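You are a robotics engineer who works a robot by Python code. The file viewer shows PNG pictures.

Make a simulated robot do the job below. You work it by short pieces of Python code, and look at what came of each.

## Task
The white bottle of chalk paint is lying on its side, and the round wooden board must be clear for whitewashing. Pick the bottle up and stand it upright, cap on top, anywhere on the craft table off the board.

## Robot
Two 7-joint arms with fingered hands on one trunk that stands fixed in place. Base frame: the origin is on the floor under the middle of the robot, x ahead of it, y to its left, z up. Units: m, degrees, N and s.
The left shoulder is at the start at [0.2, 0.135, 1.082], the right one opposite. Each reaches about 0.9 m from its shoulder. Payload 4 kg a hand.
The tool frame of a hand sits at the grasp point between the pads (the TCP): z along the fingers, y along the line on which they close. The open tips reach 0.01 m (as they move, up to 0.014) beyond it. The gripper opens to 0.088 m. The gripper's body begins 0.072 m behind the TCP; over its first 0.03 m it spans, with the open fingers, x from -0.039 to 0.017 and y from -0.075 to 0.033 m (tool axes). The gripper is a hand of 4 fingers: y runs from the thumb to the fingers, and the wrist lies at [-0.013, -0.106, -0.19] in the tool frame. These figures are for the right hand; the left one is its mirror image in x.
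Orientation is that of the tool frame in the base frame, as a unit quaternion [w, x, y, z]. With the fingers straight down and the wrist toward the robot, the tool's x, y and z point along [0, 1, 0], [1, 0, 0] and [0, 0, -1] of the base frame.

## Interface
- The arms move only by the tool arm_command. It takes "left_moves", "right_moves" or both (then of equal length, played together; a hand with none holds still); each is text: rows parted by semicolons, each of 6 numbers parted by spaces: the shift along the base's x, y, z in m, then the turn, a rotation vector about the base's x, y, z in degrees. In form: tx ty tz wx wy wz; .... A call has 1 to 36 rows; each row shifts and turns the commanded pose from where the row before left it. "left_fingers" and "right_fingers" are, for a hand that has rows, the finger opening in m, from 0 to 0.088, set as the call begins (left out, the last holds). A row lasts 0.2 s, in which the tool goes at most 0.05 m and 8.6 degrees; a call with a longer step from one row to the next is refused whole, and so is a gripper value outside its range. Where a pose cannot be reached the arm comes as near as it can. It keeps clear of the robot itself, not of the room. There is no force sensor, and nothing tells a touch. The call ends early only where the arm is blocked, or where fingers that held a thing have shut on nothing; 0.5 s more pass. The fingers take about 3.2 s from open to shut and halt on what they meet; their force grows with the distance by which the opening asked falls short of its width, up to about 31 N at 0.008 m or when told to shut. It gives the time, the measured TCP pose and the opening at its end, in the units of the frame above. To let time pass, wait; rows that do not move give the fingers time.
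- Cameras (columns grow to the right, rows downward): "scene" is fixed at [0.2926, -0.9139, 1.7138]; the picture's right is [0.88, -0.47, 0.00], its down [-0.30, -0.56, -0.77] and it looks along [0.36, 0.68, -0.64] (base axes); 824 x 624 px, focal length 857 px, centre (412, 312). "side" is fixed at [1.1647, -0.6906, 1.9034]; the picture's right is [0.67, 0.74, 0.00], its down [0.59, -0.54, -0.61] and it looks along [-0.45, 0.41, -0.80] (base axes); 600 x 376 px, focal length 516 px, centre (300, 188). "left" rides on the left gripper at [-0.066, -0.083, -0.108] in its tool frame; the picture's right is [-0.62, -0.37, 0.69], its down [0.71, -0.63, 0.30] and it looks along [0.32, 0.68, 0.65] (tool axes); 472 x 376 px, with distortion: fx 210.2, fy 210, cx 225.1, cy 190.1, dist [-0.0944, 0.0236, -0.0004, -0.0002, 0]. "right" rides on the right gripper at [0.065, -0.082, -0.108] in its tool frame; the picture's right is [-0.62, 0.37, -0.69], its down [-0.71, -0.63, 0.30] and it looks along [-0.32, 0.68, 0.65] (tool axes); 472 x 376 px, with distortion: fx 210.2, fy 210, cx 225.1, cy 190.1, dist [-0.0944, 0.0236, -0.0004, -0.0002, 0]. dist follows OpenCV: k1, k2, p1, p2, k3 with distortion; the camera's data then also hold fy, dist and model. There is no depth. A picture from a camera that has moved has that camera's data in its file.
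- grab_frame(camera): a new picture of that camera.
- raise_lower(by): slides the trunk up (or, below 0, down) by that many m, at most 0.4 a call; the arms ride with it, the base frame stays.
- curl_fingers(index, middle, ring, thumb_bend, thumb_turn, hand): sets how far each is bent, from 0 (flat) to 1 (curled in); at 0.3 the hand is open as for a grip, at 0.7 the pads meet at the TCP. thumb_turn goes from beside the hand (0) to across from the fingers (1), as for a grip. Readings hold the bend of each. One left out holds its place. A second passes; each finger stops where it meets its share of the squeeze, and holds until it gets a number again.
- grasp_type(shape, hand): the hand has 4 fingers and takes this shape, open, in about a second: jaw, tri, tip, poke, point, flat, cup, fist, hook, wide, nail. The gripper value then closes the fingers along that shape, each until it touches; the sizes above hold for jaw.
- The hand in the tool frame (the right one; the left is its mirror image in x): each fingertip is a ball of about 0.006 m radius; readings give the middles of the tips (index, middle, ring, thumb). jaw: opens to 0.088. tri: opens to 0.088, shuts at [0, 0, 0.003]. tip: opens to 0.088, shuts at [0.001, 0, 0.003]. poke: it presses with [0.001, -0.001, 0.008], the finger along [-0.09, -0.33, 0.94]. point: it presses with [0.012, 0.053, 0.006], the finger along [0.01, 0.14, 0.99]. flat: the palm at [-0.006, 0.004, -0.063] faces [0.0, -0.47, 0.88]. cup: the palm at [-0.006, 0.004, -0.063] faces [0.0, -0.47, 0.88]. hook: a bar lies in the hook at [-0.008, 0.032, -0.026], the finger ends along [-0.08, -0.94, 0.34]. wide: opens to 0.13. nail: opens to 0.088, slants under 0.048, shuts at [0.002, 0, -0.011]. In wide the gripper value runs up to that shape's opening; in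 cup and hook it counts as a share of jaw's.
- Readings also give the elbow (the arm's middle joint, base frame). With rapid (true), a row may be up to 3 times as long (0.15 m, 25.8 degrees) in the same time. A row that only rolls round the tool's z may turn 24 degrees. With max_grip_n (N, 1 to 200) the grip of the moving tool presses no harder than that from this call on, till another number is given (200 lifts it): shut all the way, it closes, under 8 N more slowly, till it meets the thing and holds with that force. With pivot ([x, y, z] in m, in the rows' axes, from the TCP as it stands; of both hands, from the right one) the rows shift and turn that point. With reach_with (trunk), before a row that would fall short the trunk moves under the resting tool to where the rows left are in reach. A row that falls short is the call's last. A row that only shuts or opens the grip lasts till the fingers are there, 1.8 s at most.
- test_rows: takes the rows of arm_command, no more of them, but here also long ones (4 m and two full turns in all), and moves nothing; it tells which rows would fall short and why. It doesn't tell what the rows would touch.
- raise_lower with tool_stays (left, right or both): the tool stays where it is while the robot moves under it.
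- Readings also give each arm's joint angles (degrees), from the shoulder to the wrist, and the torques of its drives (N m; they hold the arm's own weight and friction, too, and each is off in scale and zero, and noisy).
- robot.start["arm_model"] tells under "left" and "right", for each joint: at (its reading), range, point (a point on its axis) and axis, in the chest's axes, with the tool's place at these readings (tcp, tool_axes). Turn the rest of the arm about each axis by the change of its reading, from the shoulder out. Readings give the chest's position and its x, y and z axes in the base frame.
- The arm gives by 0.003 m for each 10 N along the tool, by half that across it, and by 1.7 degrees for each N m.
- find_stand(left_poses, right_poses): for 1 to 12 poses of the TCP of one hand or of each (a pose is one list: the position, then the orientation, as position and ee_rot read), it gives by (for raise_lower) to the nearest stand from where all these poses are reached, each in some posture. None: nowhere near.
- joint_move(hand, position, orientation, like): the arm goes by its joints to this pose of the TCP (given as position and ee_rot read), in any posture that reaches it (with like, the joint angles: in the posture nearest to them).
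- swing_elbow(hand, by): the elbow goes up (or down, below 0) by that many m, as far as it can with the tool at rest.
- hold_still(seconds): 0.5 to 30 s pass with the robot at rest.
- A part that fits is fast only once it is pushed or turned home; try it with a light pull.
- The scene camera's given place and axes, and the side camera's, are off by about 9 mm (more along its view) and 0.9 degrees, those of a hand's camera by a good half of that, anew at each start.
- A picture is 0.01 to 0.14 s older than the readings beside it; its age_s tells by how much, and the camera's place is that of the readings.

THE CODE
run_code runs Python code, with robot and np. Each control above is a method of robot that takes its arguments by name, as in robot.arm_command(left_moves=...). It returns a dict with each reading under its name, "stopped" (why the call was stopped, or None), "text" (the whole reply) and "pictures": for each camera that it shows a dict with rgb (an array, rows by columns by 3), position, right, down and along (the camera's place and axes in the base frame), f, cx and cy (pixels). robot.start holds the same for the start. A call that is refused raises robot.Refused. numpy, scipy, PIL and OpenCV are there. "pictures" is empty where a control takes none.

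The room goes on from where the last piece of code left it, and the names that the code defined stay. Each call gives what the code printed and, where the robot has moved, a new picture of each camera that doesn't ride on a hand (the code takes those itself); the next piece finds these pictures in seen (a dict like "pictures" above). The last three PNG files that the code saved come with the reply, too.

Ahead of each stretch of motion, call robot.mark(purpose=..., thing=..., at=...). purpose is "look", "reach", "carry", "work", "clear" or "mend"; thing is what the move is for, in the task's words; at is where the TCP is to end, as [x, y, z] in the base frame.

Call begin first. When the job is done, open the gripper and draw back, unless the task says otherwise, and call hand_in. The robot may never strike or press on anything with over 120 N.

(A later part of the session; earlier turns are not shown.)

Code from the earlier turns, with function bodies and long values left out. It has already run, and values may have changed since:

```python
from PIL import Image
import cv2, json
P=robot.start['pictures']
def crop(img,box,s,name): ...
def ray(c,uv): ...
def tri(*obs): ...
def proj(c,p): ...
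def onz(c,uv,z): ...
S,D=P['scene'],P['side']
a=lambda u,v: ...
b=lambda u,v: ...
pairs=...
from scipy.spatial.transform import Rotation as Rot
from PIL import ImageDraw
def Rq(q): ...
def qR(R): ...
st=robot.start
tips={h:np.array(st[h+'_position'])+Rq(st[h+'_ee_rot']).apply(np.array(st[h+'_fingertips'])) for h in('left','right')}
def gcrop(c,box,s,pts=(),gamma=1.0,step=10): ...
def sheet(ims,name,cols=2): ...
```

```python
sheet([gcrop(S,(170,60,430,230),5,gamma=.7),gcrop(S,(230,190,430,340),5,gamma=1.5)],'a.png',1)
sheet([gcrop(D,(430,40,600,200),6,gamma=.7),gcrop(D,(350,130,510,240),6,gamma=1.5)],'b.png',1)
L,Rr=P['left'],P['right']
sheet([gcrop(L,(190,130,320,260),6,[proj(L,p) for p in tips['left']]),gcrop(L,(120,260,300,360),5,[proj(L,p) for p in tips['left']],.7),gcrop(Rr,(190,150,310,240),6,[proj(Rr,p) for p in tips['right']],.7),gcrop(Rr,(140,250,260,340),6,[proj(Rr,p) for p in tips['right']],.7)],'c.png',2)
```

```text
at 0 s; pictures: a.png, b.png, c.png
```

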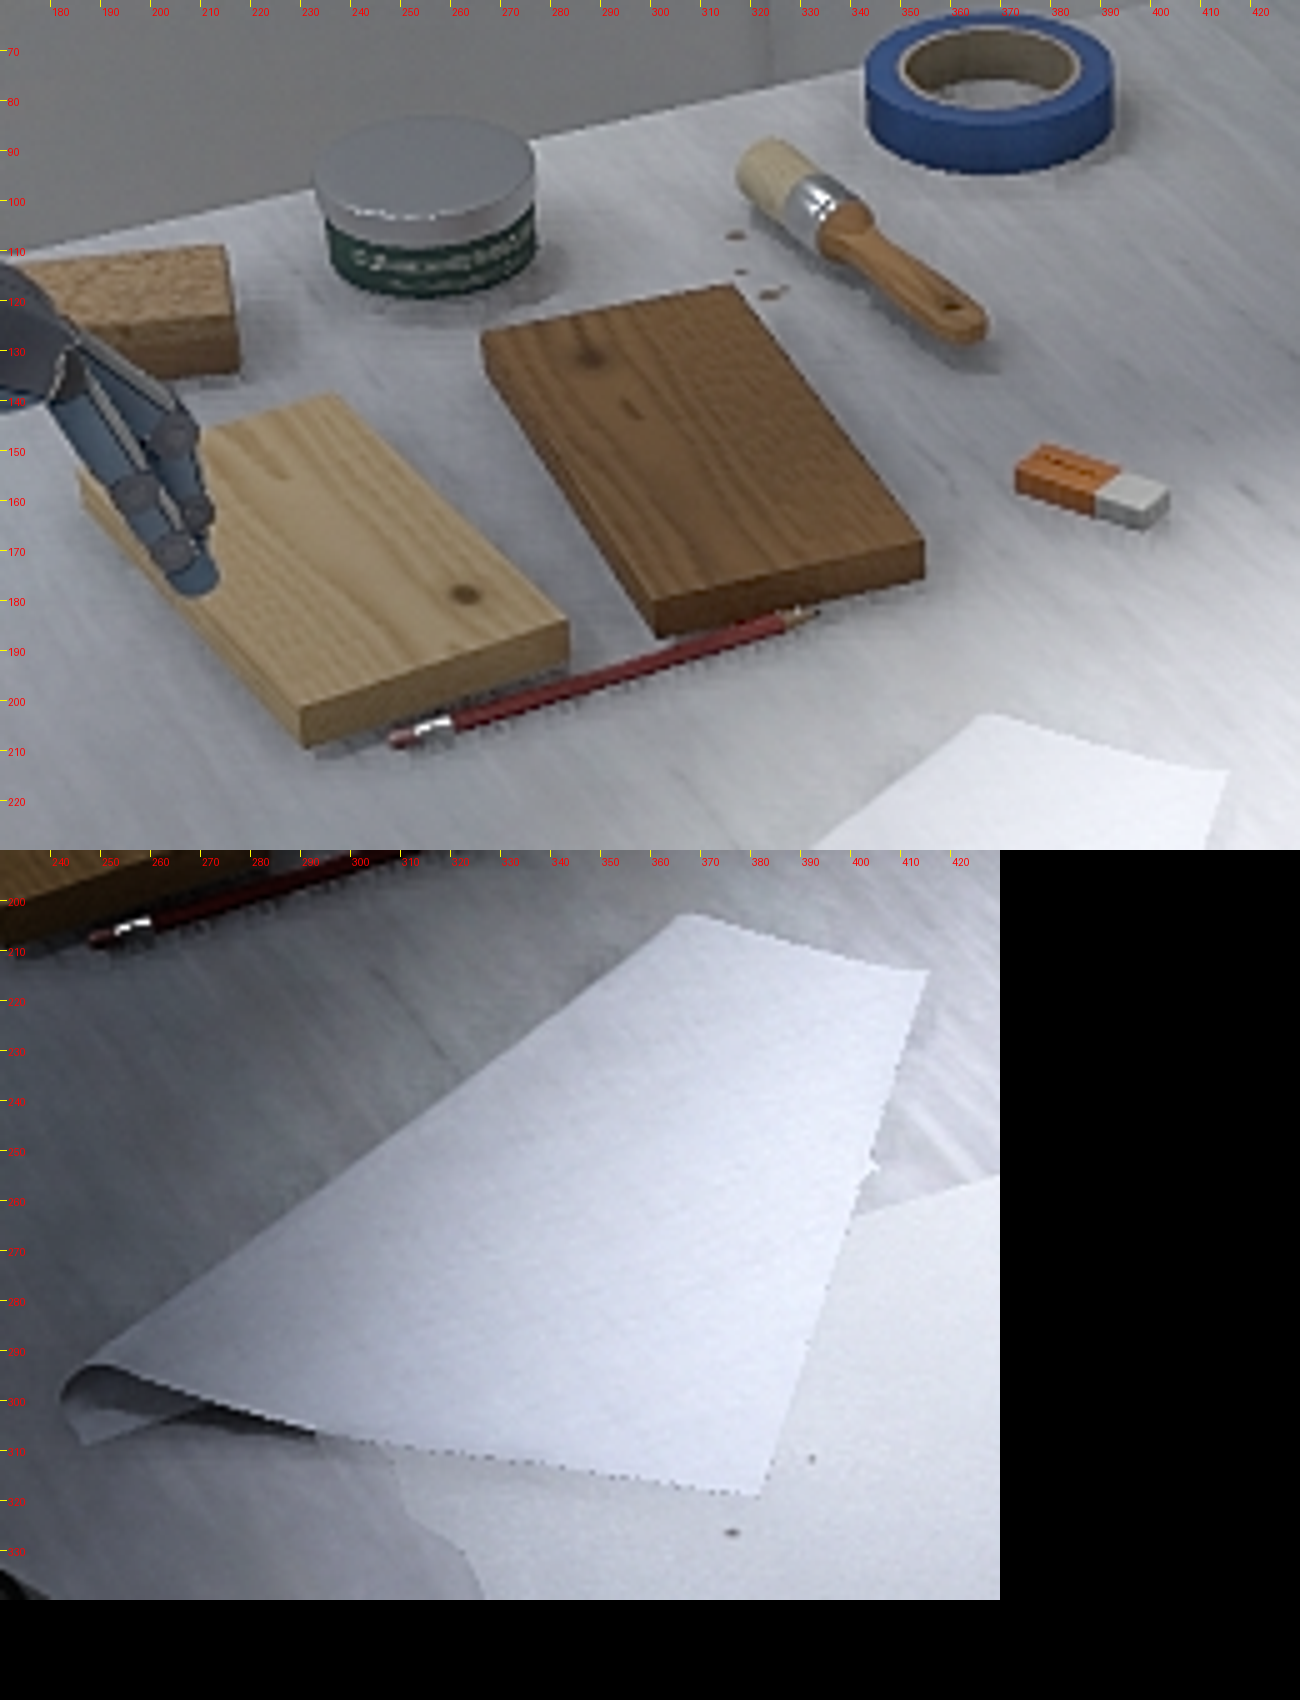

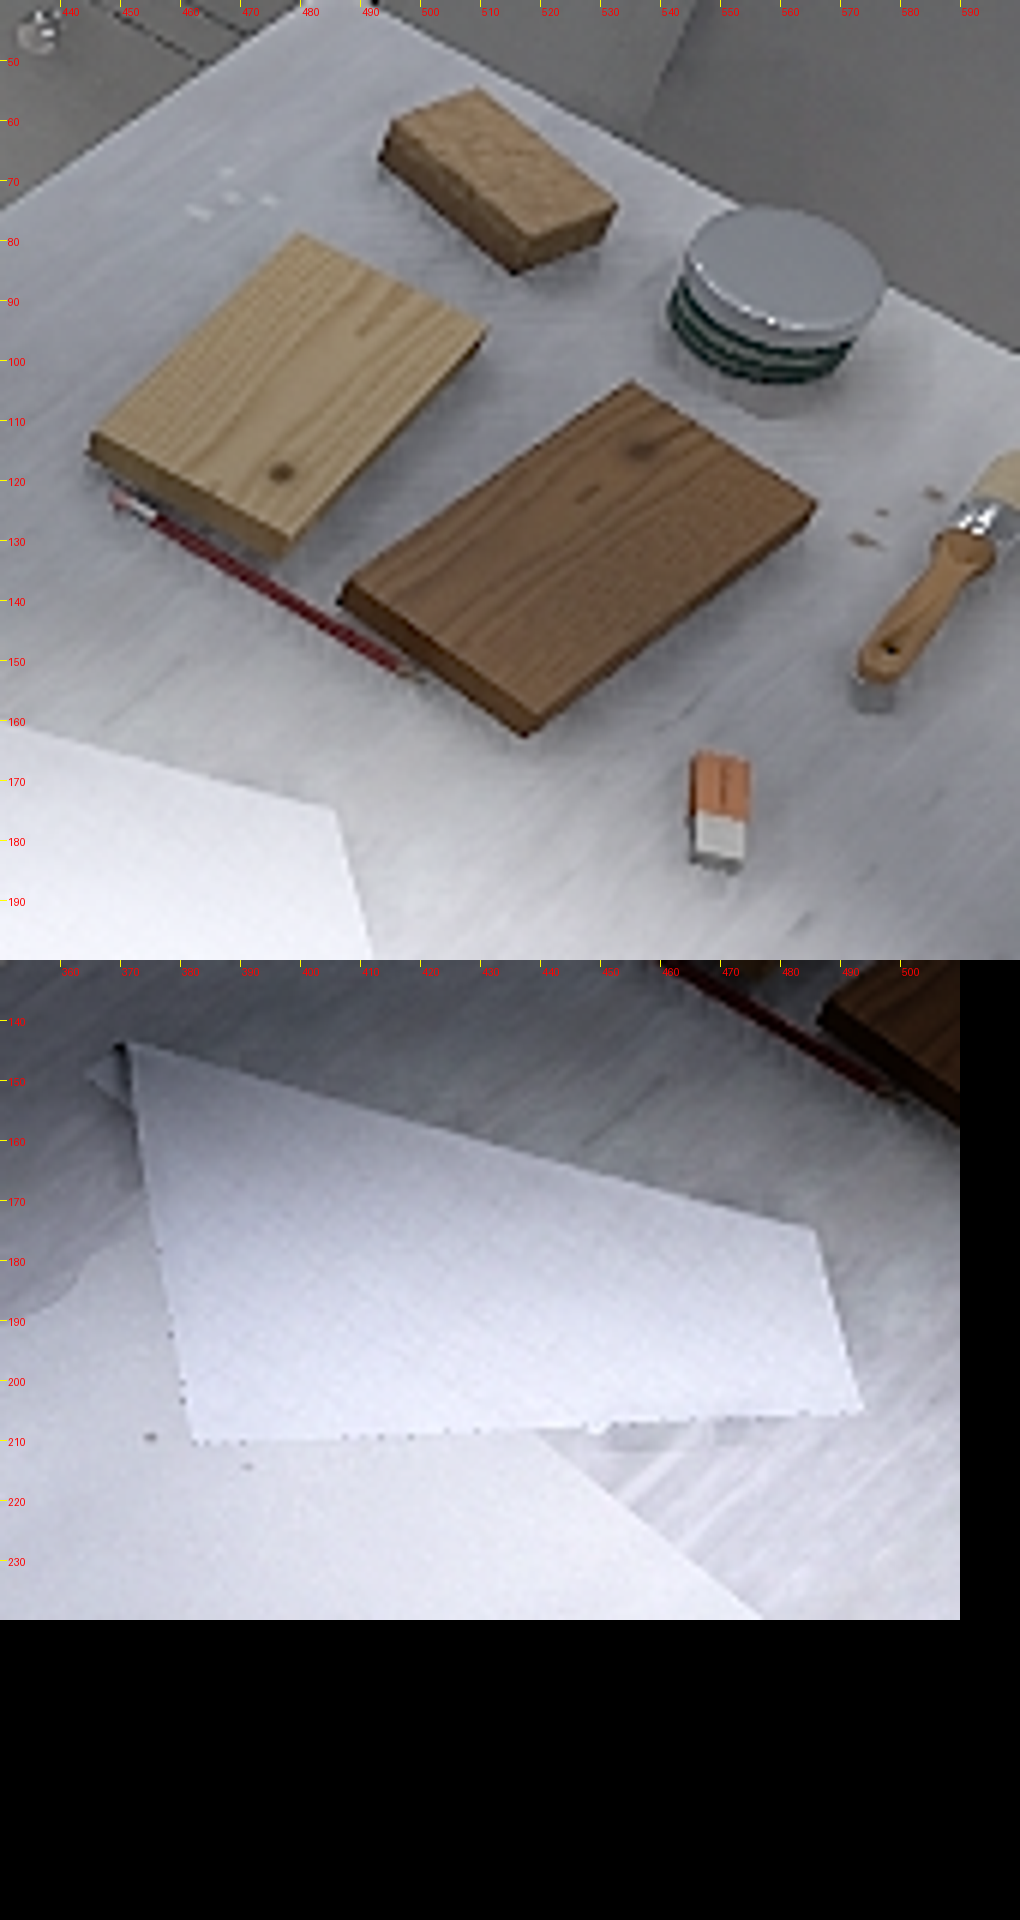

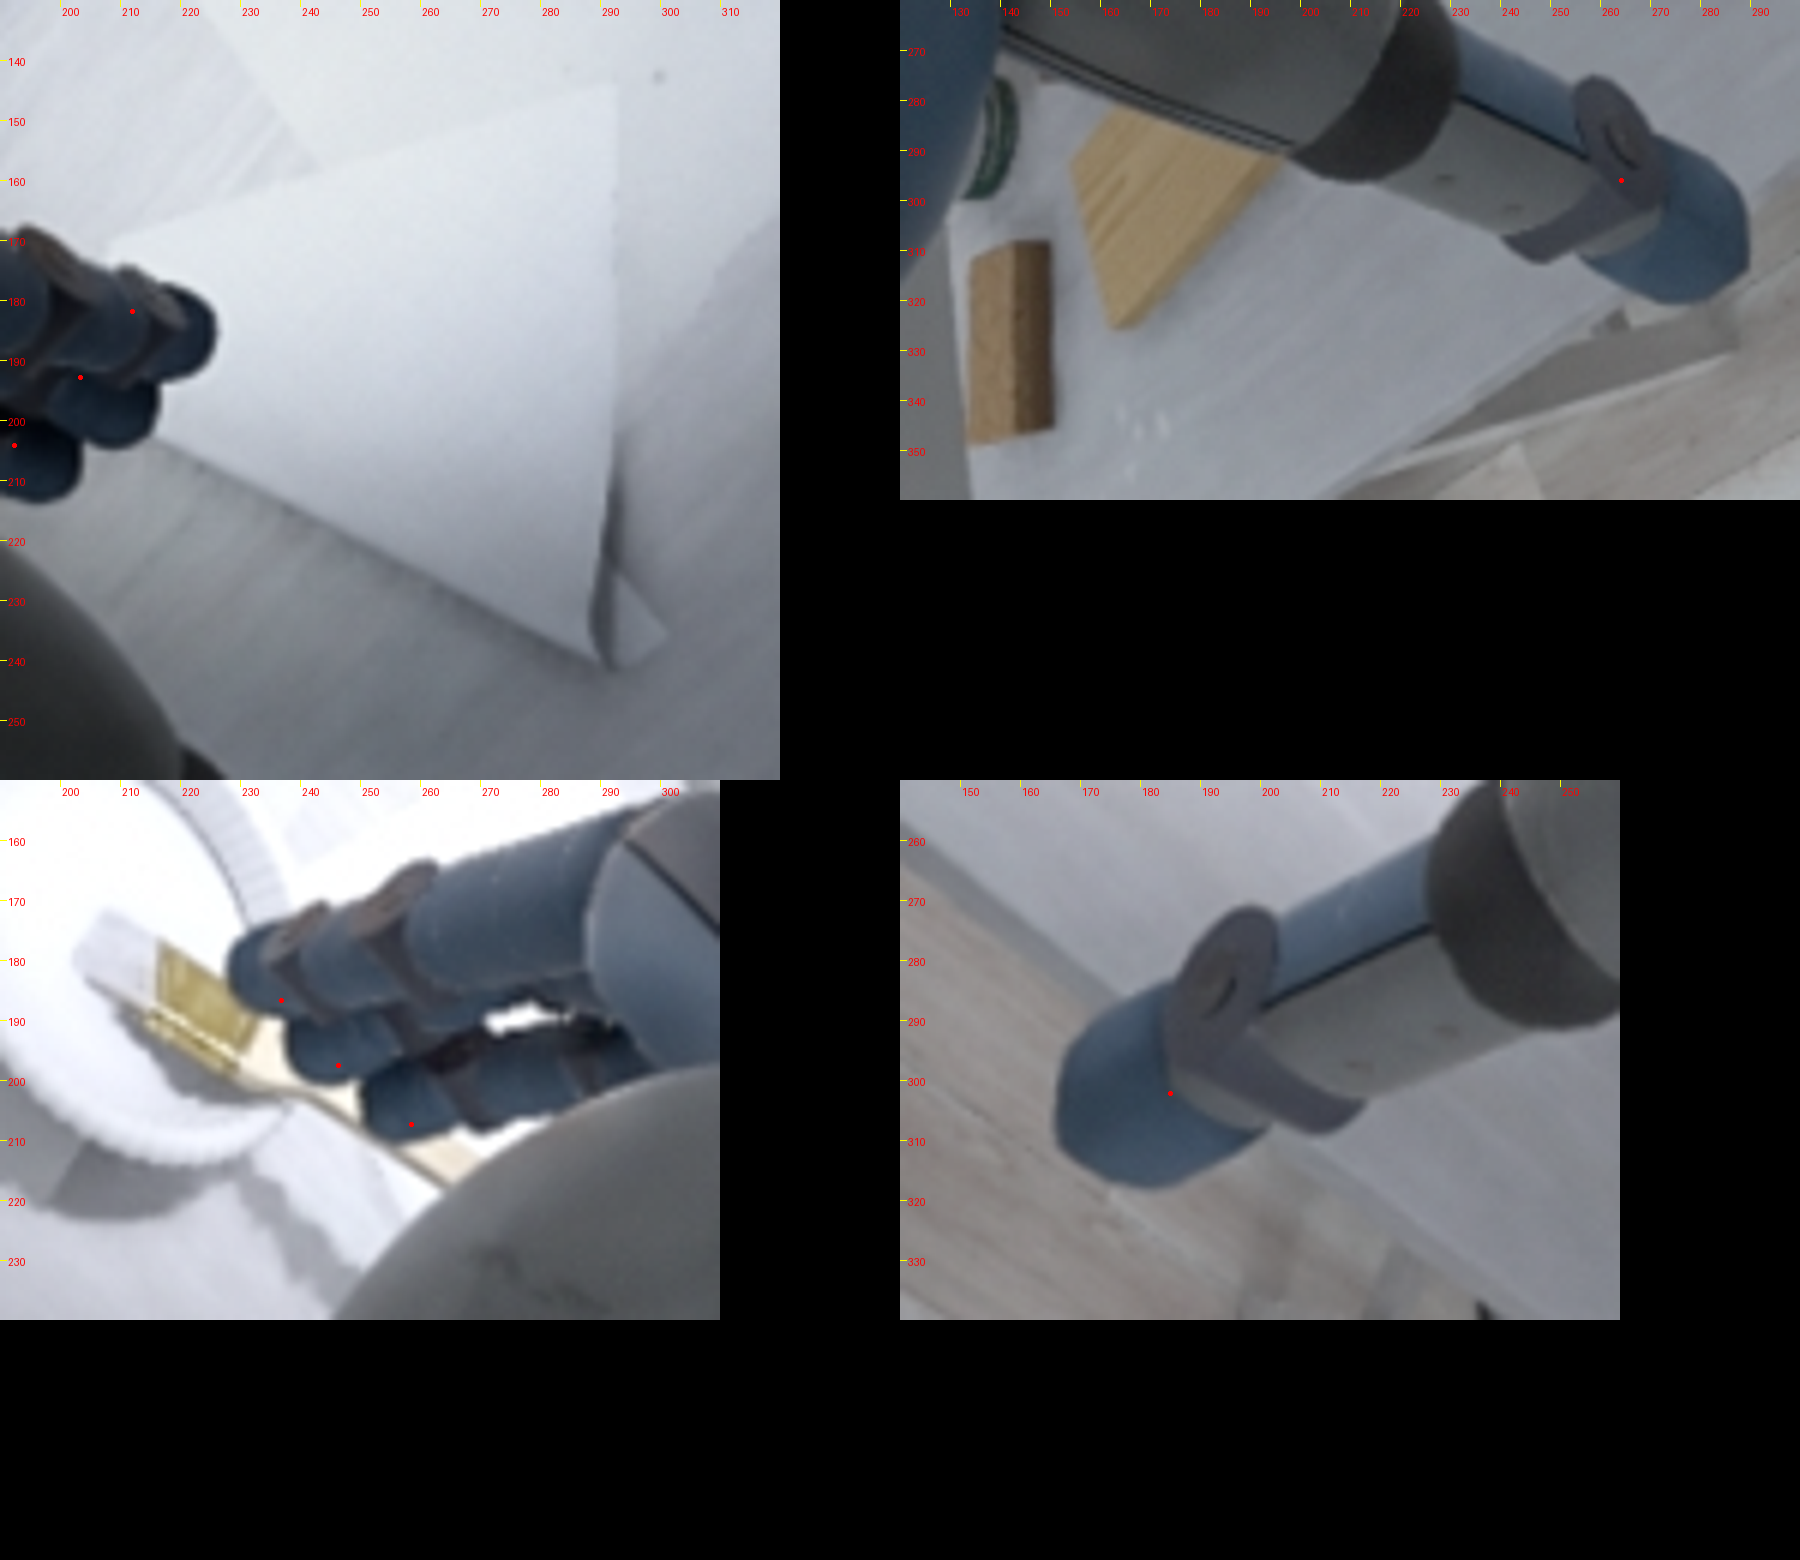

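```python
from scipy.optimize import least_squares
s1=lambda u,v:(170+u/5,60+v/5); s2=lambda u,v:(230+u/5,190+(v-850)/5)
d1=lambda u,v:(430+u/6,40+v/6); d2=lambda u,v:(350+u/6,130+(v-960)/6)
r0=lambda u,v:(135+u/6,25+v/6); l0=lambda u,v:(245+(u-840)/6,v/6)
l1=lambda u,v:(190+u/6,130+v/6); l2=lambda u,v:(120+(u-900)/5,260+v/5)
views={'S':('scene',S),'D':('side',D),'L':('left',L),'R':('right',Rr)}
feat={
'knot':dict(S=a(531,455),D=b(412,540),R=r0(449,460)),
'seam1far':dict(S=a(143,170),D=b(684,152),R=r0(95,100),L=l0(1048,575)),
'seam1near':dict(S=a(572,703),D=b(116,606),R=r0(538,680)),
'seam2far':dict(S=a(465,73),D=b(964,417),R=r0(300,84),L=l0(903,472)),
'seam2near':dict(S=a(924,553),R=r0(640,556)),
'dot':dict(S=s2(732,1532),D=d2(151,1437),L=l1(659,76),R=(81,32.7)),
'dot2':dict(S=s2(812,1459),D=d2(248,1466),L=l1(568,69)),
'pd':dict(S=s2(761,1496),D=d2(192,1443),L=l1(616,84)),
'pc':dict(S=s2(929,970),D=d2(865,1411)),
'pa':dict(S=s2(84,1446),D=d2(87,1075),L=l1(669,634)),
'k1':dict(S=s1(465,595),D=d1(281,472)),
'k2':dict(S=s1(591,358),D=d1(640,451)),
'hole':dict(S=s1(951,305),D=d1(891,649)),
'sp1':dict(S=s1(736,236),D=d1(934,494)),
'sp2':dict(S=s1(741,272),D=d1(882,513)),
'sp3':dict(S=s1(769,295),D=d1(860,540)),
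'w1':dict(S=s1(336,392),D=d1(488,327),L=l2(1069,162)),
'w2':dict(S=s1(80,470),D=d1(299,231),L=l2(1113,330)),
'w3':dict(S=s1(302,708),D=d1(92,432)),
'c1':dict(S=s1(224,244),D=d1(619,205),L=l2(970,258)),
'ws':dict(S=(100+416/7,120+305/7),D=d1(233,198),L=l2(1135,421)),
'band':dict(S=a(415,337),D=b(382,342),R=r0(470,363)),
}
planes={'board':['knot','seam1far','seam1near','seam2far','seam2near'],'table':['dot','dot2','sp1','sp2','sp3','ws','pa']}
known=[('S',tips['right'][3],(230.5,448.5),1.5),('S',tips['right'][2],(336.5,427.3),1.2),('S',tips['right'][1],(330,420),1.5),('S',tips['left'][3],(131,191),1.5),('S',tips['left'][0],(208.3,174.3),1.2),
('D',tips['right'][2],(197,172.6),1),('D',tips['right'][1],(203,170),1),('D',tips['right'][0],(208,165.7),1),('D',tips['left'][3],(326,49.2),1),('D',tips['left'][0],(354,69.8),1),
('L',tips['left'][0],(217.5,185.3),1.5),('L',tips['left'][1],(208.5,196.5),1.5),('L',tips['left'][2],(196,206),1.5),('L',tips['left'][3],(274,304.5),4),
('R',tips['right'][0],(236,181.5),1.5),('R',tips['right'][1],(245.5,192.7),1.5),('R',tips['right'][2],(257.5,203),1.5),('R',tips['right'][3],(182,301.5),4)]
camnames=['scene','side','left','right']
def corr(c,x):
    M=np.array([c['right'],c['down'],c['along']]).T
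    U,_,Vt=np.linalg.svd(M);M=U@Vt
    M2=M@Rot.from_rotvec(x[3:]).as_matrix()
    o=dict(c);o['position']=np.array(c['position'])+M@x[:3];o['right'],o['down'],o['along']=M2.T
    return o
def BA():
    names=list(feat)
    X0=np.array([tri(*[(views[v][1],uv) for v,uv in feat[n].items()])[0] for n in names])
    def res(x,verbose=False):
        cx=dict(zip(camnames,x[:24].reshape(4,6)));zs=x[24:26];X=dict(zip(names,x[26:].reshape(-1,3)))
        C={v:corr(c,cx[n]) for v,(n,c) in views.items()}
        r=[]
        for n in camnames:
            k=1 if n in('scene','side') else .55
            r+=list(cx[n][:3]/(np.array([.007,.007,.012])*k))+list(cx[n][3:]/np.radians(.7*k))
        for n in names:
            for v,uv in feat[n].items():
                e=proj(C[v],X[n])-uv; r+=list(e/.6)
                if verbose and abs(e).max()>1: print(n,v,e)
        for v,p,uv,s in known:
            e=proj(C[v],p)-uv; r+=list(e/s)
            if verbose: print('tip',v,e)
        for z,pl in zip(zs,planes.values()): r+=[(X[n][2]-z)/.0007 for n in pl]
        return np.array(r)
    sol=least_squares(res,np.r_[np.zeros(24),.86,.84,X0.ravel()],x_scale=.01,loss='soft_l1',f_scale=2)
    res(sol.x,True)
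    cov=np.linalg.inv(sol.jac.T@sol.jac)
    print(sol.x[:24].reshape(4,6),sol.x[24:26],np.sqrt(np.diag(cov))[24:29])
    return dict(zip(camnames,sol.x[:24].reshape(4,6))),sol.x[24:26],dict(zip(names,sol.x[26:].reshape(-1,3)))
CX,(zb,zt),X=BA()
for k,v in X.items(): print(k,v)
```

```text
ws L [0.5603 1.2957]
tip S [ 1.6884 -0.0543]
tip S [-0.766  -0.3019]
tip S [-0.2569 -0.0852]
tip S [ 0.484  -0.0055]
tip S [-0.5777 -0.2318]
tip D [-0.0435 -0.2822]
tip D [-0.3927 -0.2018]
tip D [-0.4719  0.1048]
tip D [0.3806 0.7456]
tip D [-0.1812  0.4986]
tip L [-0.5692 -0.5063]
tip L [-0.5696 -0.703 ]
tip L [0.5017 1.2988]
tip L [-0.8321 -1.3694]
tip R [-0.3967  0.421 ]
tip R [-0.1431  0.3595]
tip R [0.4867 0.1717]
tip R [-0.4091 -1.821 ]
[[ 0.0001 -0.001   0.0111 -0.021   0.0126 -0.0058]
 [-0.0024 -0.0033  0.0039  0.0075  0.0103 -0.0003]
 [-0.0055 -0.0023  0.0029  0.0015  0.0065 -0.006 ]
 [ 0.0011  0.0041  0.0044  0.0011  0.0011  0.0052]] [0.8358 0.8183] [0.002  0.0018 0.0022 0.0017 0.002 ]
knot [ 0.9124 -0.2738  0.836 ]
seam1far [ 0.8725 -0.0773  0.8358]
seam1near [ 0.8569 -0.3716  0.8358]
seam2far [ 1.0182 -0.0878  0.8359]
seam2near [ 1.0052 -0.3742  0.8357]
dot [ 0.7298 -0.0176  0.8183]
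dot2 [0.7678 0.0017 0.8183]
pd [ 0.7449 -0.0063  0.8179]
pc [0.9293 0.2195 0.8206]
pa [0.5674 0.114  0.8183]
k1 [0.7183 0.4312 0.8377]
k2 [0.8281 0.5747 0.8379]
hole [0.9777 0.5478 0.8373]
sp1 [0.9366 0.6789 0.8183]
sp2 [0.9256 0.6481 0.8183]
sp3 [0.9278 0.6236 0.8183]
w1 [0.7271 0.5979 0.837 ]
w2 [0.6184 0.5886 0.8352]
w3 [0.6387 0.3859 0.8381]
c1 [0.7232 0.7194 0.8464]
ws [0.5698 0.606  0.8184]
band [ 0.8681 -0.2531  0.8978]
at 0 s; pictures: none, as the robot has not moved
```

```python
C={v:corr(c,CX[n]) for v,(n,c) in views.items()}
sil=[('S',a(340,232)),('S',a(440,193)),('S',a(540,153)),('S',a(400,434)),('S',a(520,385)),('S',a(640,332)),
('D',b(490,247)),('D',b(600,343)),('D',b(710,441)),('D',b(350,398)),('D',b(450,490)),('D',b(560,590)),
('L',l0(1140,96)),('L',l0(1290,106)),('L',l0(1080,287)),('L',l0(1220,324)),('R',r0(340,252)),('R',r0(440,211)),('R',r0(450,416)),('R',r0(530,348))]
def rs(x):
    p=np.array([.9,x[0],x[1]]);ax=np.array([np.cos(x[2]),np.sin(x[2]),0]);r=[]
    for v,uv in sil:
        o,d=ray(C[v],uv);n=np.cross(d,ax);n/=np.linalg.norm(n);r.append(abs((o-p)@n)-x[3])
    return np.array(r)
so=least_squares(rs,[-.225,.872,0,.036]);print(so.x,np.degrees(so.x[2]),so.fun)
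p0=np.array([.9,so.x[0],so.x[1]]);ax=np.array([np.cos(so.x[2]),np.sin(so.x[2]),0]);rad=so.x[3]
print(tri((C['S'],a(322,350)),(C['R'],r0(371,354)),(C['L'],l0(1285,220))))
def circ(p,ax,r,n=60):
    e1=np.cross(ax,[0.01,0.3,1]);e1/=np.linalg.norm(e1);e2=np.cross(ax,e1)
    return [p+r*(np.cos(t)*e1+np.sin(t)*e2) for t in np.linspace(0,2*np.pi,n)]
prof=[(-.056,rad-.005),(-.05,rad),(.065,rad),(.085,.029),(.103,.029)]
pts=sum([circ(p0+s*ax,ax,r) for s,r in prof],[])
sheet([gcrop(C['S'],(490,285,640,400),6,[proj(C['S'],p) for p in pts]),gcrop(C['D'],(335,258,435,348),8,[proj(C['D'],p) for p in pts])],'a.png')
# top view map
def topview(c,z,name):
    xs=np.arange(1.35,.4,-.0015);ys=np.arange(.8,-.8,-.0015)
    G=np.stack(list(np.meshgrid(xs,ys,indexing='ij'))+[np.full((len(xs),len(ys)),z)],-1)-c['position']
    w=G@c['along'];u=c['f']*(G@c['right'])/w+c['cx']-.5;v=c['f']*(G@c['down'])/w+c['cy']-.5
    im=Image.fromarray(cv2.remap(c['rgb'],u.astype(np.float32),v.astype(np.float32),cv2.INTER_LINEAR));d=ImageDraw.Draw(im)
    for x in np.arange(.5,1.35,.1):
        d.line([(0,(1.35-x)/.0015),(im.width,(1.35-x)/.0015)],fill=(0,160,0));d.text((2,(1.35-x)/.0015),'%.1f'%x,fill='red')
    for y in np.arange(-.7,.8,.1):
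        d.line([((.8-y)/.0015,0),((.8-y)/.0015,im.height)],fill=(0,160,0));d.text(((.8-y)/.0015,2),'%.1f'%y,fill='red')
    return im
sheet([topview(C['S'],zt,''),topview(C['D'],zt,'')],'b.png',1)
```

```text
[-0.2241  0.8723  0.0144  0.0371] 0.8227003897972534 [ 0.0001  0.0001  0.0004 -0.0007 -0.0002 -0.001   0.     -0.0002 -0.0009
  0.0014  0.0014  0.0012  0.0002 -0.0003 -0.0005  0.0003  0.0015 -0.0007
  0.0001 -0.0022]
(array([ 0.8526, -0.2248,  0.8746]), [0.0007986878381603421, 0.00019556012550154286, 0.0008053842559322636])
at 0 s; pictures: a.png, b.png
```

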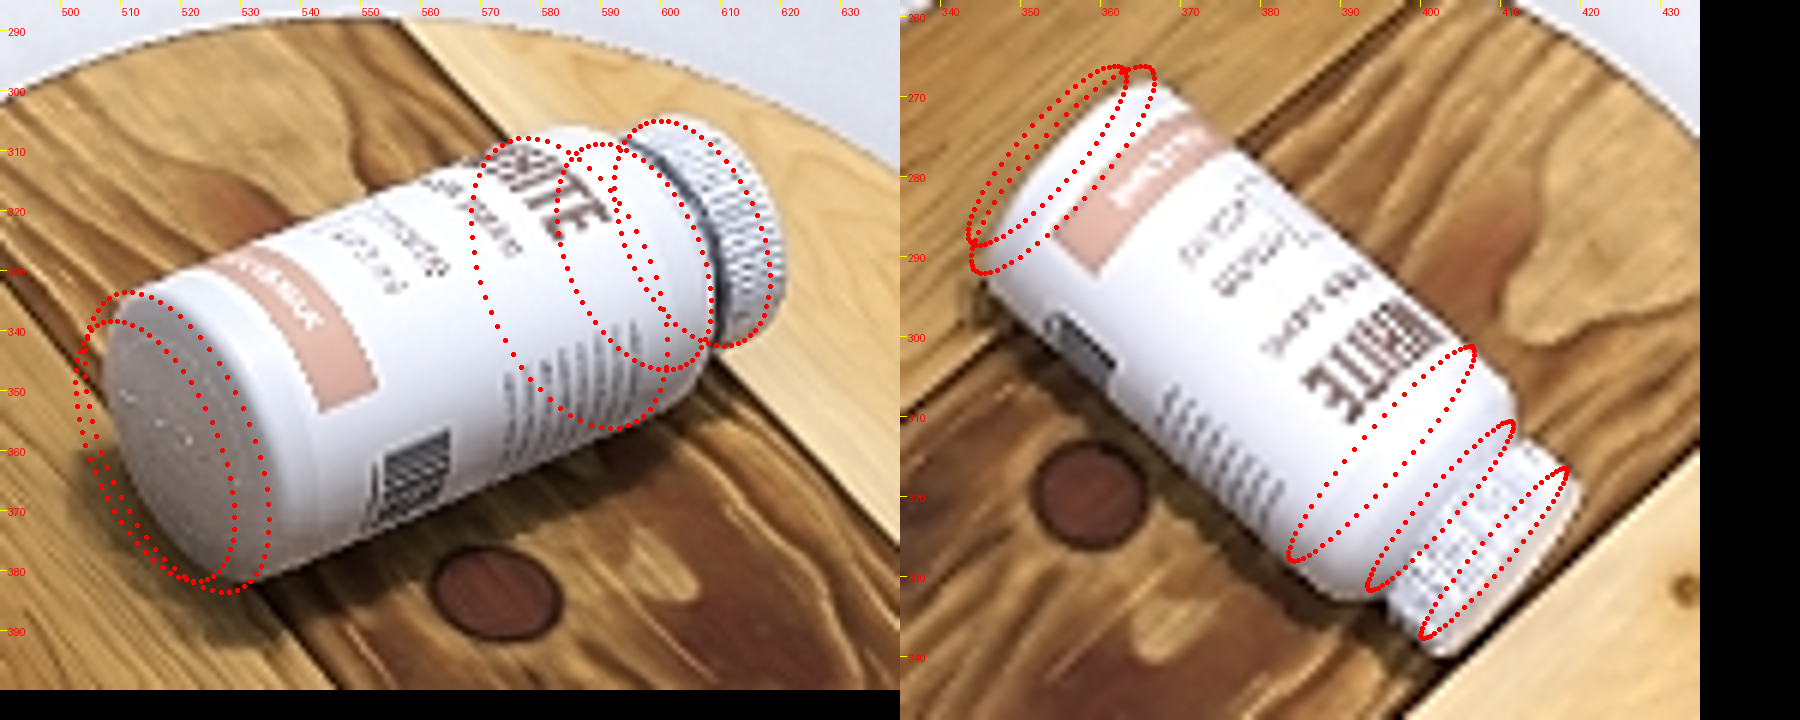

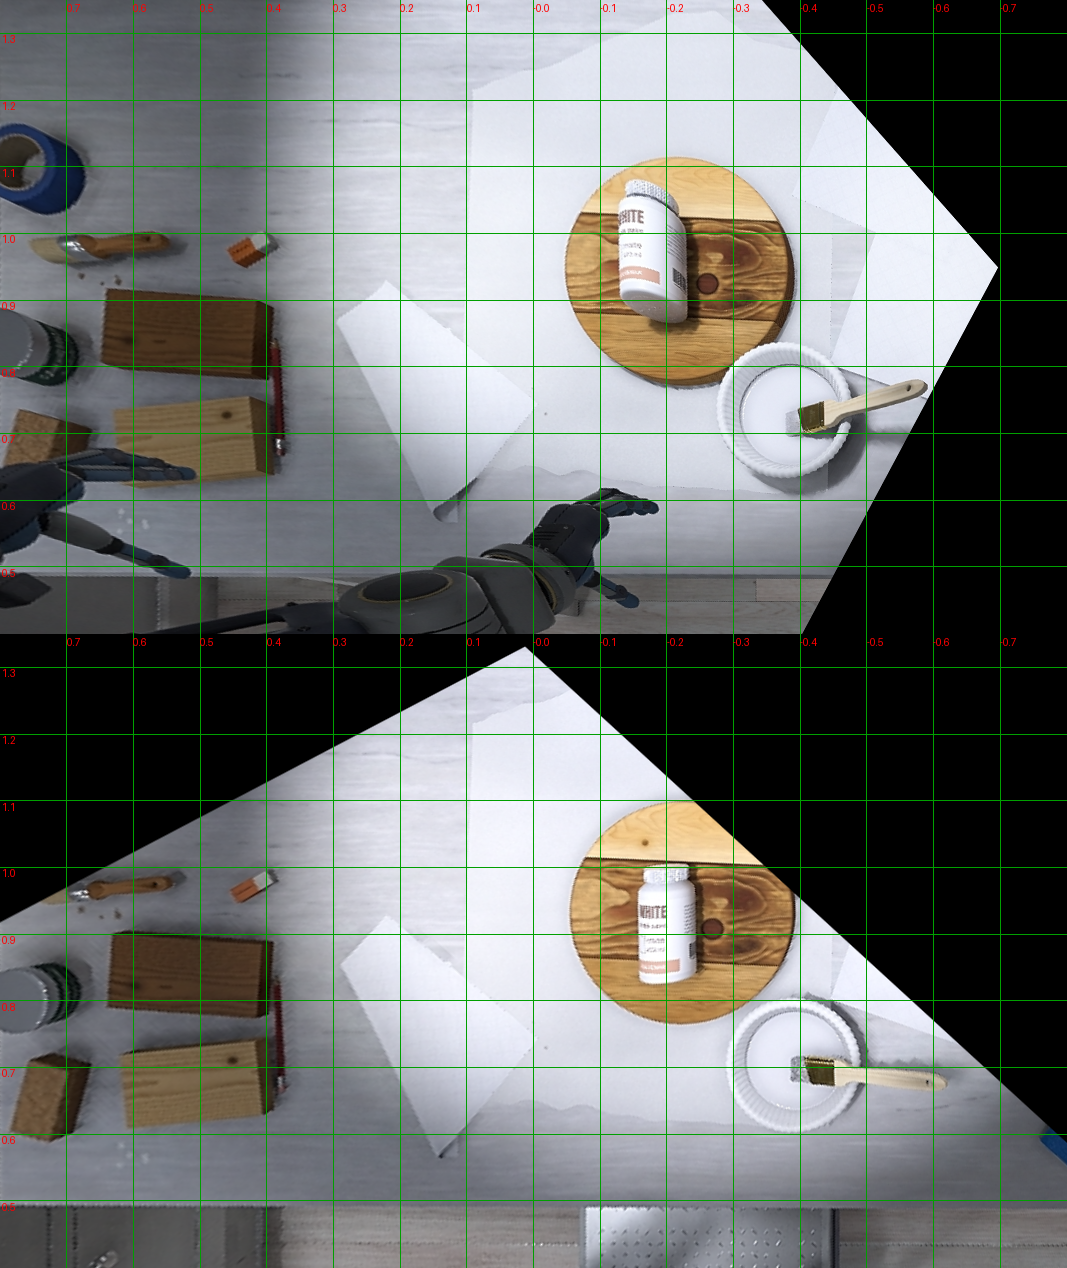

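```python
def tool_pt(c,uv,h,xt,rd=st):
    R=Rq(rd[h+'_ee_rot']);p=np.array(rd[h+'_position']);o,d=ray(c,uv)
    o=R.inv().apply(o-p);d=R.inv().apply(d);return o+d*(xt-o[0])/d[0]
for n,uv,x in[('knuckle',(311,391),-.034),('pip',(333,410),-.032),('dip',(338,422.5),-.031),('th ip',(238,437.5),-.008),('th mcp',(239.5,413),0)]: print('R',n,tool_pt(C['S'],uv,'right',x))
for n,uv,x in[('knuckle',(183,136),-.014),('pip',(197,158.5),-.013),('dip',(204.5,170),-.012),('th ip',(134,181.5),-.008),('th mcp',(137,160),0),('th base',(141,134),0)]: print('L',n,tool_pt(C['S'],uv,'left',x))
# table edge
for uv in[(247,415),(279,478),(352,622),(135,200)]: print('edge S',onz(C['S'],uv,zt))
for uv in[(180,249),(430,75),(0,371),(300,165)]: print('edge D',onz(C['D'],uv,zt))
AM=st['arm_model']['right']
def FK(q,chest=np.array(st['chest position'])):
    R=Rot.identity();t=np.zeros(3);pts=[];axs=[]
    for i in range(7):
        p=np.array(AM['point'][i]);a_=np.array(AM['axis'][i]);a_=a_/np.linalg.norm(a_)
        pts.append(R.apply(p)+t+chest);axs.append(R.apply(a_))
        Ri=Rot.from_rotvec(a_*np.radians(q[i]-AM['at'][i]))
        t=t+R.apply(p-Ri.apply(p));R=R*Ri
    return R.apply(AM['tcp'])+t+chest,R*Rot.from_matrix(np.array(AM['tool_axes']).T),pts,axs
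p,R,pts,axs=FK(AM['at'])
w=pts[5]
ov=circ(w+axs[5]*.05,axs[5],.045)+circ(w-axs[5]*.05,axs[5],.045)+circ(w+axs[6]*.07,axs[6],.04)+circ(w+axs[6]*.1,axs[6],.035)
gcrop(C['S'],(40,240,360,480),4,[proj(C['S'],p) for p in ov],.6,20).save('a.png')
gcrop(C['D'],(0,0,400,376),3,[proj(C['D'],p) for p in ov[::3]],.7,20).save('b.png')
```

```text
R knuckle [-0.034   0.0242 -0.0744]
R pip [-0.032   0.0452 -0.0363]
R dip [-0.031   0.0499 -0.015 ]
R th ip [-0.008  -0.0436 -0.0196]
R th mcp [ 0.     -0.0364 -0.0425]
L knuckle [-0.014   0.0241 -0.0661]
L pip [-0.013   0.0367 -0.0299]
L dip [-0.012   0.044  -0.0101]
L th ip [-0.008  -0.0457 -0.0165]
L th mcp [ 0.     -0.035  -0.0405]
L th base [ 0.     -0.0233 -0.0741]
edge S [ 0.489  -0.0978  0.8183]
edge S [ 0.4874 -0.2199  0.8183]
edge S [ 0.4842 -0.4449  0.8183]
edge S [0.4926 0.5016 0.8183]
edge D [ 0.4899 -0.456   0.8183]
edge D [0.4913 0.5051 0.8183]
edge D [ 0.4827 -0.899   0.8183]
edge D [ 0.4892 -0.0595  0.8183]
at 0 s; pictures: a.png, b.png
```

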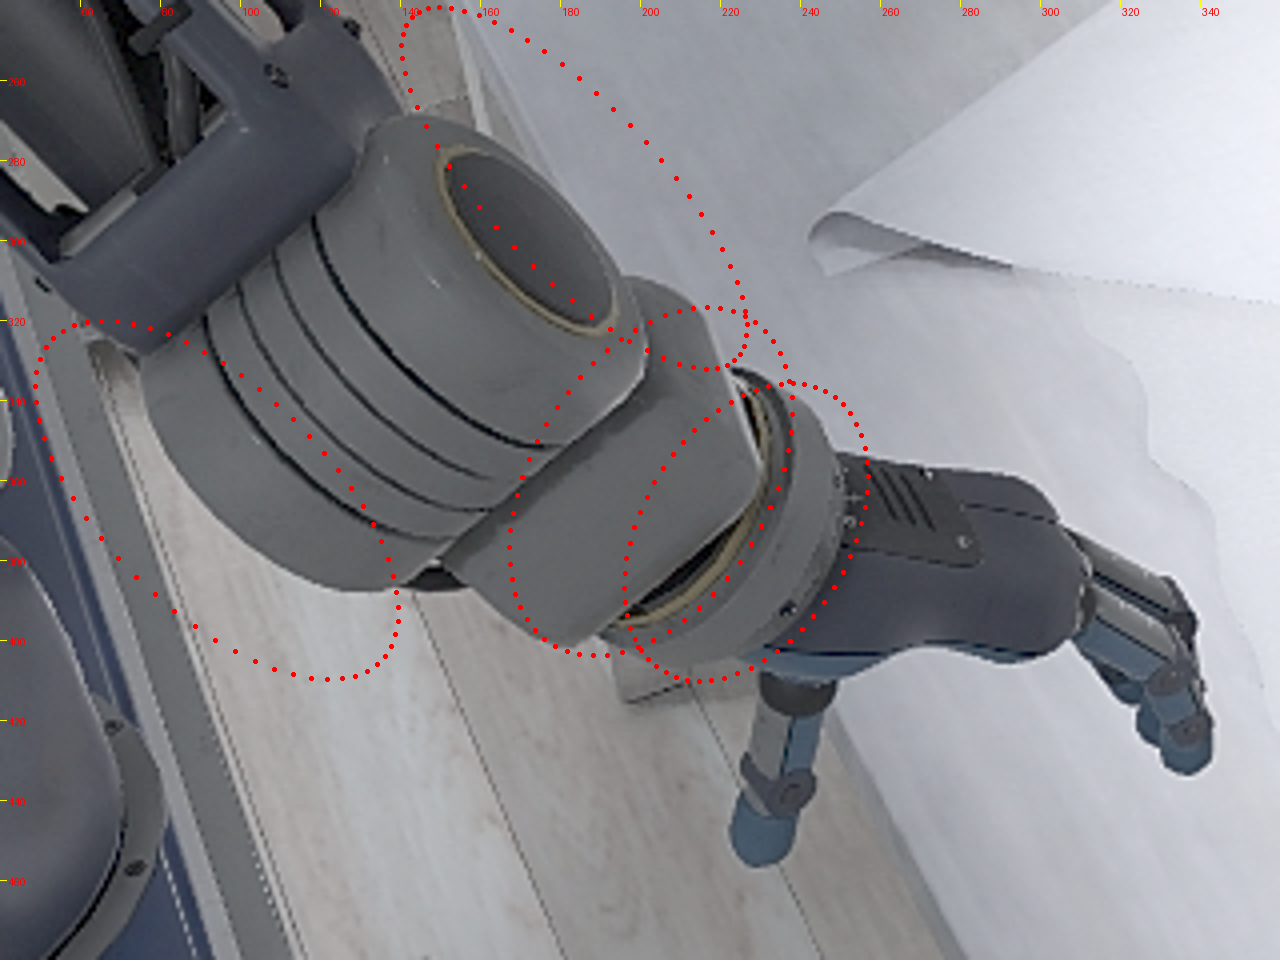

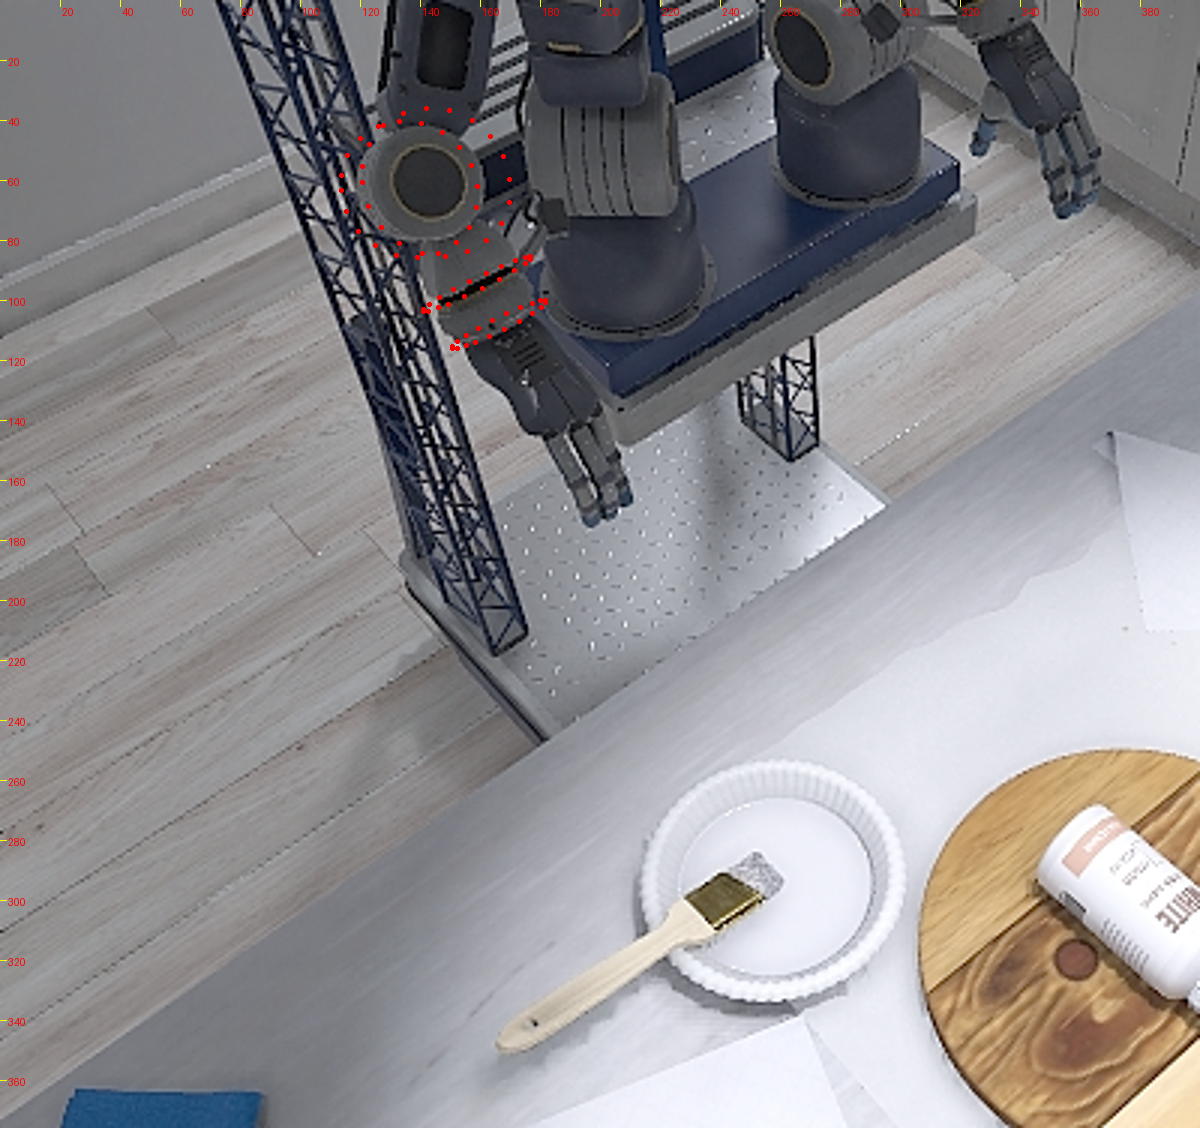

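```python
from scipy.spatial.transform import Slerp
def Rz(d): return Rot.from_rotvec([0,0,np.radians(d)])
def Ry(d): return Rot.from_rotvec([0,np.radians(d),0])
def Rx(d): return Rot.from_rotvec([np.radians(d),0,0])
Rtop=Rot.from_matrix(np.array([[1,0,0],[0,-1,0],[0,0,-1]]).T)
def Rg(tilt,roll=0,yaw=.8): return Rz(yaw)*Rx(roll)*Ry(-tilt)*Rtop
WR=np.array([-.013,-.106,-.19])
def rows(poses):
    return '; '.join(' '.join('%.5f'%v for v in np.r_[p2-p1,np.degrees((R2*R1.inv()).as_rotvec())]) for (p1,R1),(p2,R2) in zip(poses[:-1],poses[1:]))
cur=(np.array(st['right_position']),Rq(st['right_ee_rot']))
for tilt in(8,10,12,14,16,20):
    R=Rg(tilt);c=np.array([.918,-.224,.8728]);p=c+R.apply([0,0,.012])
    r=robot.test_rows(right_moves=rows([cur,(p-R.apply([0,0,.1]),R),(p,R)]))
    print(tilt,p+R.apply(WR),r['text'])
```

```text
8 [ 0.8789 -0.1185  1.0473] right hand would fall short: row 1 (row 1: the arm would meet the other arm; short by 0.129 m and 24.0 degrees; another posture of the arm reaches the last pose; with reach_with the robot looks for a place from which the rows are in reach)
right fingertips at the last pose, as now bent (base frame): [[0.926, -0.272, 0.86], [0.913, -0.273, 0.857], [0.898, -0.273, 0.858], [0.92, -0.173, 0.86]]
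10 [ 0.8728 -0.1186  1.0458] right hand would fall short: row 1 (row 1: the arm would meet the other arm; short by 0.159 m and 30.0 degrees; another posture of the arm reaches the last pose; with reach_with the robot looks for a place from which the rows are in reach)
right fingertips at the last pose, as now bent (base frame): [[0.927, -0.272, 0.861], [0.913, -0.273, 0.857], [0.899, -0.273, 0.858], [0.92, -0.173, 0.861]]
12 [ 0.8668 -0.1187  1.0442] right hand would fall short: row 1 (row 1: the arm would meet the other arm; short by 0.186 m and 36.0 degrees; another posture of the arm reaches the last pose; with reach_with the robot looks for a place from which the rows are in reach)
right fingertips at the last pose, as now bent (base frame): [[0.927, -0.272, 0.861], [0.914, -0.273, 0.857], [0.9, -0.273, 0.857], [0.921, -0.173, 0.861]]
14 [ 0.8608 -0.1188  1.0424] every row is in reach
right fingertips at the last pose, as now bent (base frame): [[0.928, -0.272, 0.861], [0.914, -0.273, 0.857], [0.9, -0.273, 0.856], [0.921, -0.173, 0.861]]
16 [ 0.855  -0.1189  1.0403] every row is in reach
right fingertips at the last pose, as now bent (base frame): [[0.928, -0.272, 0.861], [0.915, -0.273, 0.857], [0.901, -0.273, 0.856], [0.922, -0.173, 0.861]]
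20 [ 0.8434 -0.119   1.0356] every row is in reach
right fingertips at the last pose, as now bent (base frame): [[0.929, -0.272, 0.862], [0.916, -0.273, 0.856], [0.902, -0.273, 0.854], [0.922, -0.173, 0.861]]
at 0 s; pictures: scene, side
```

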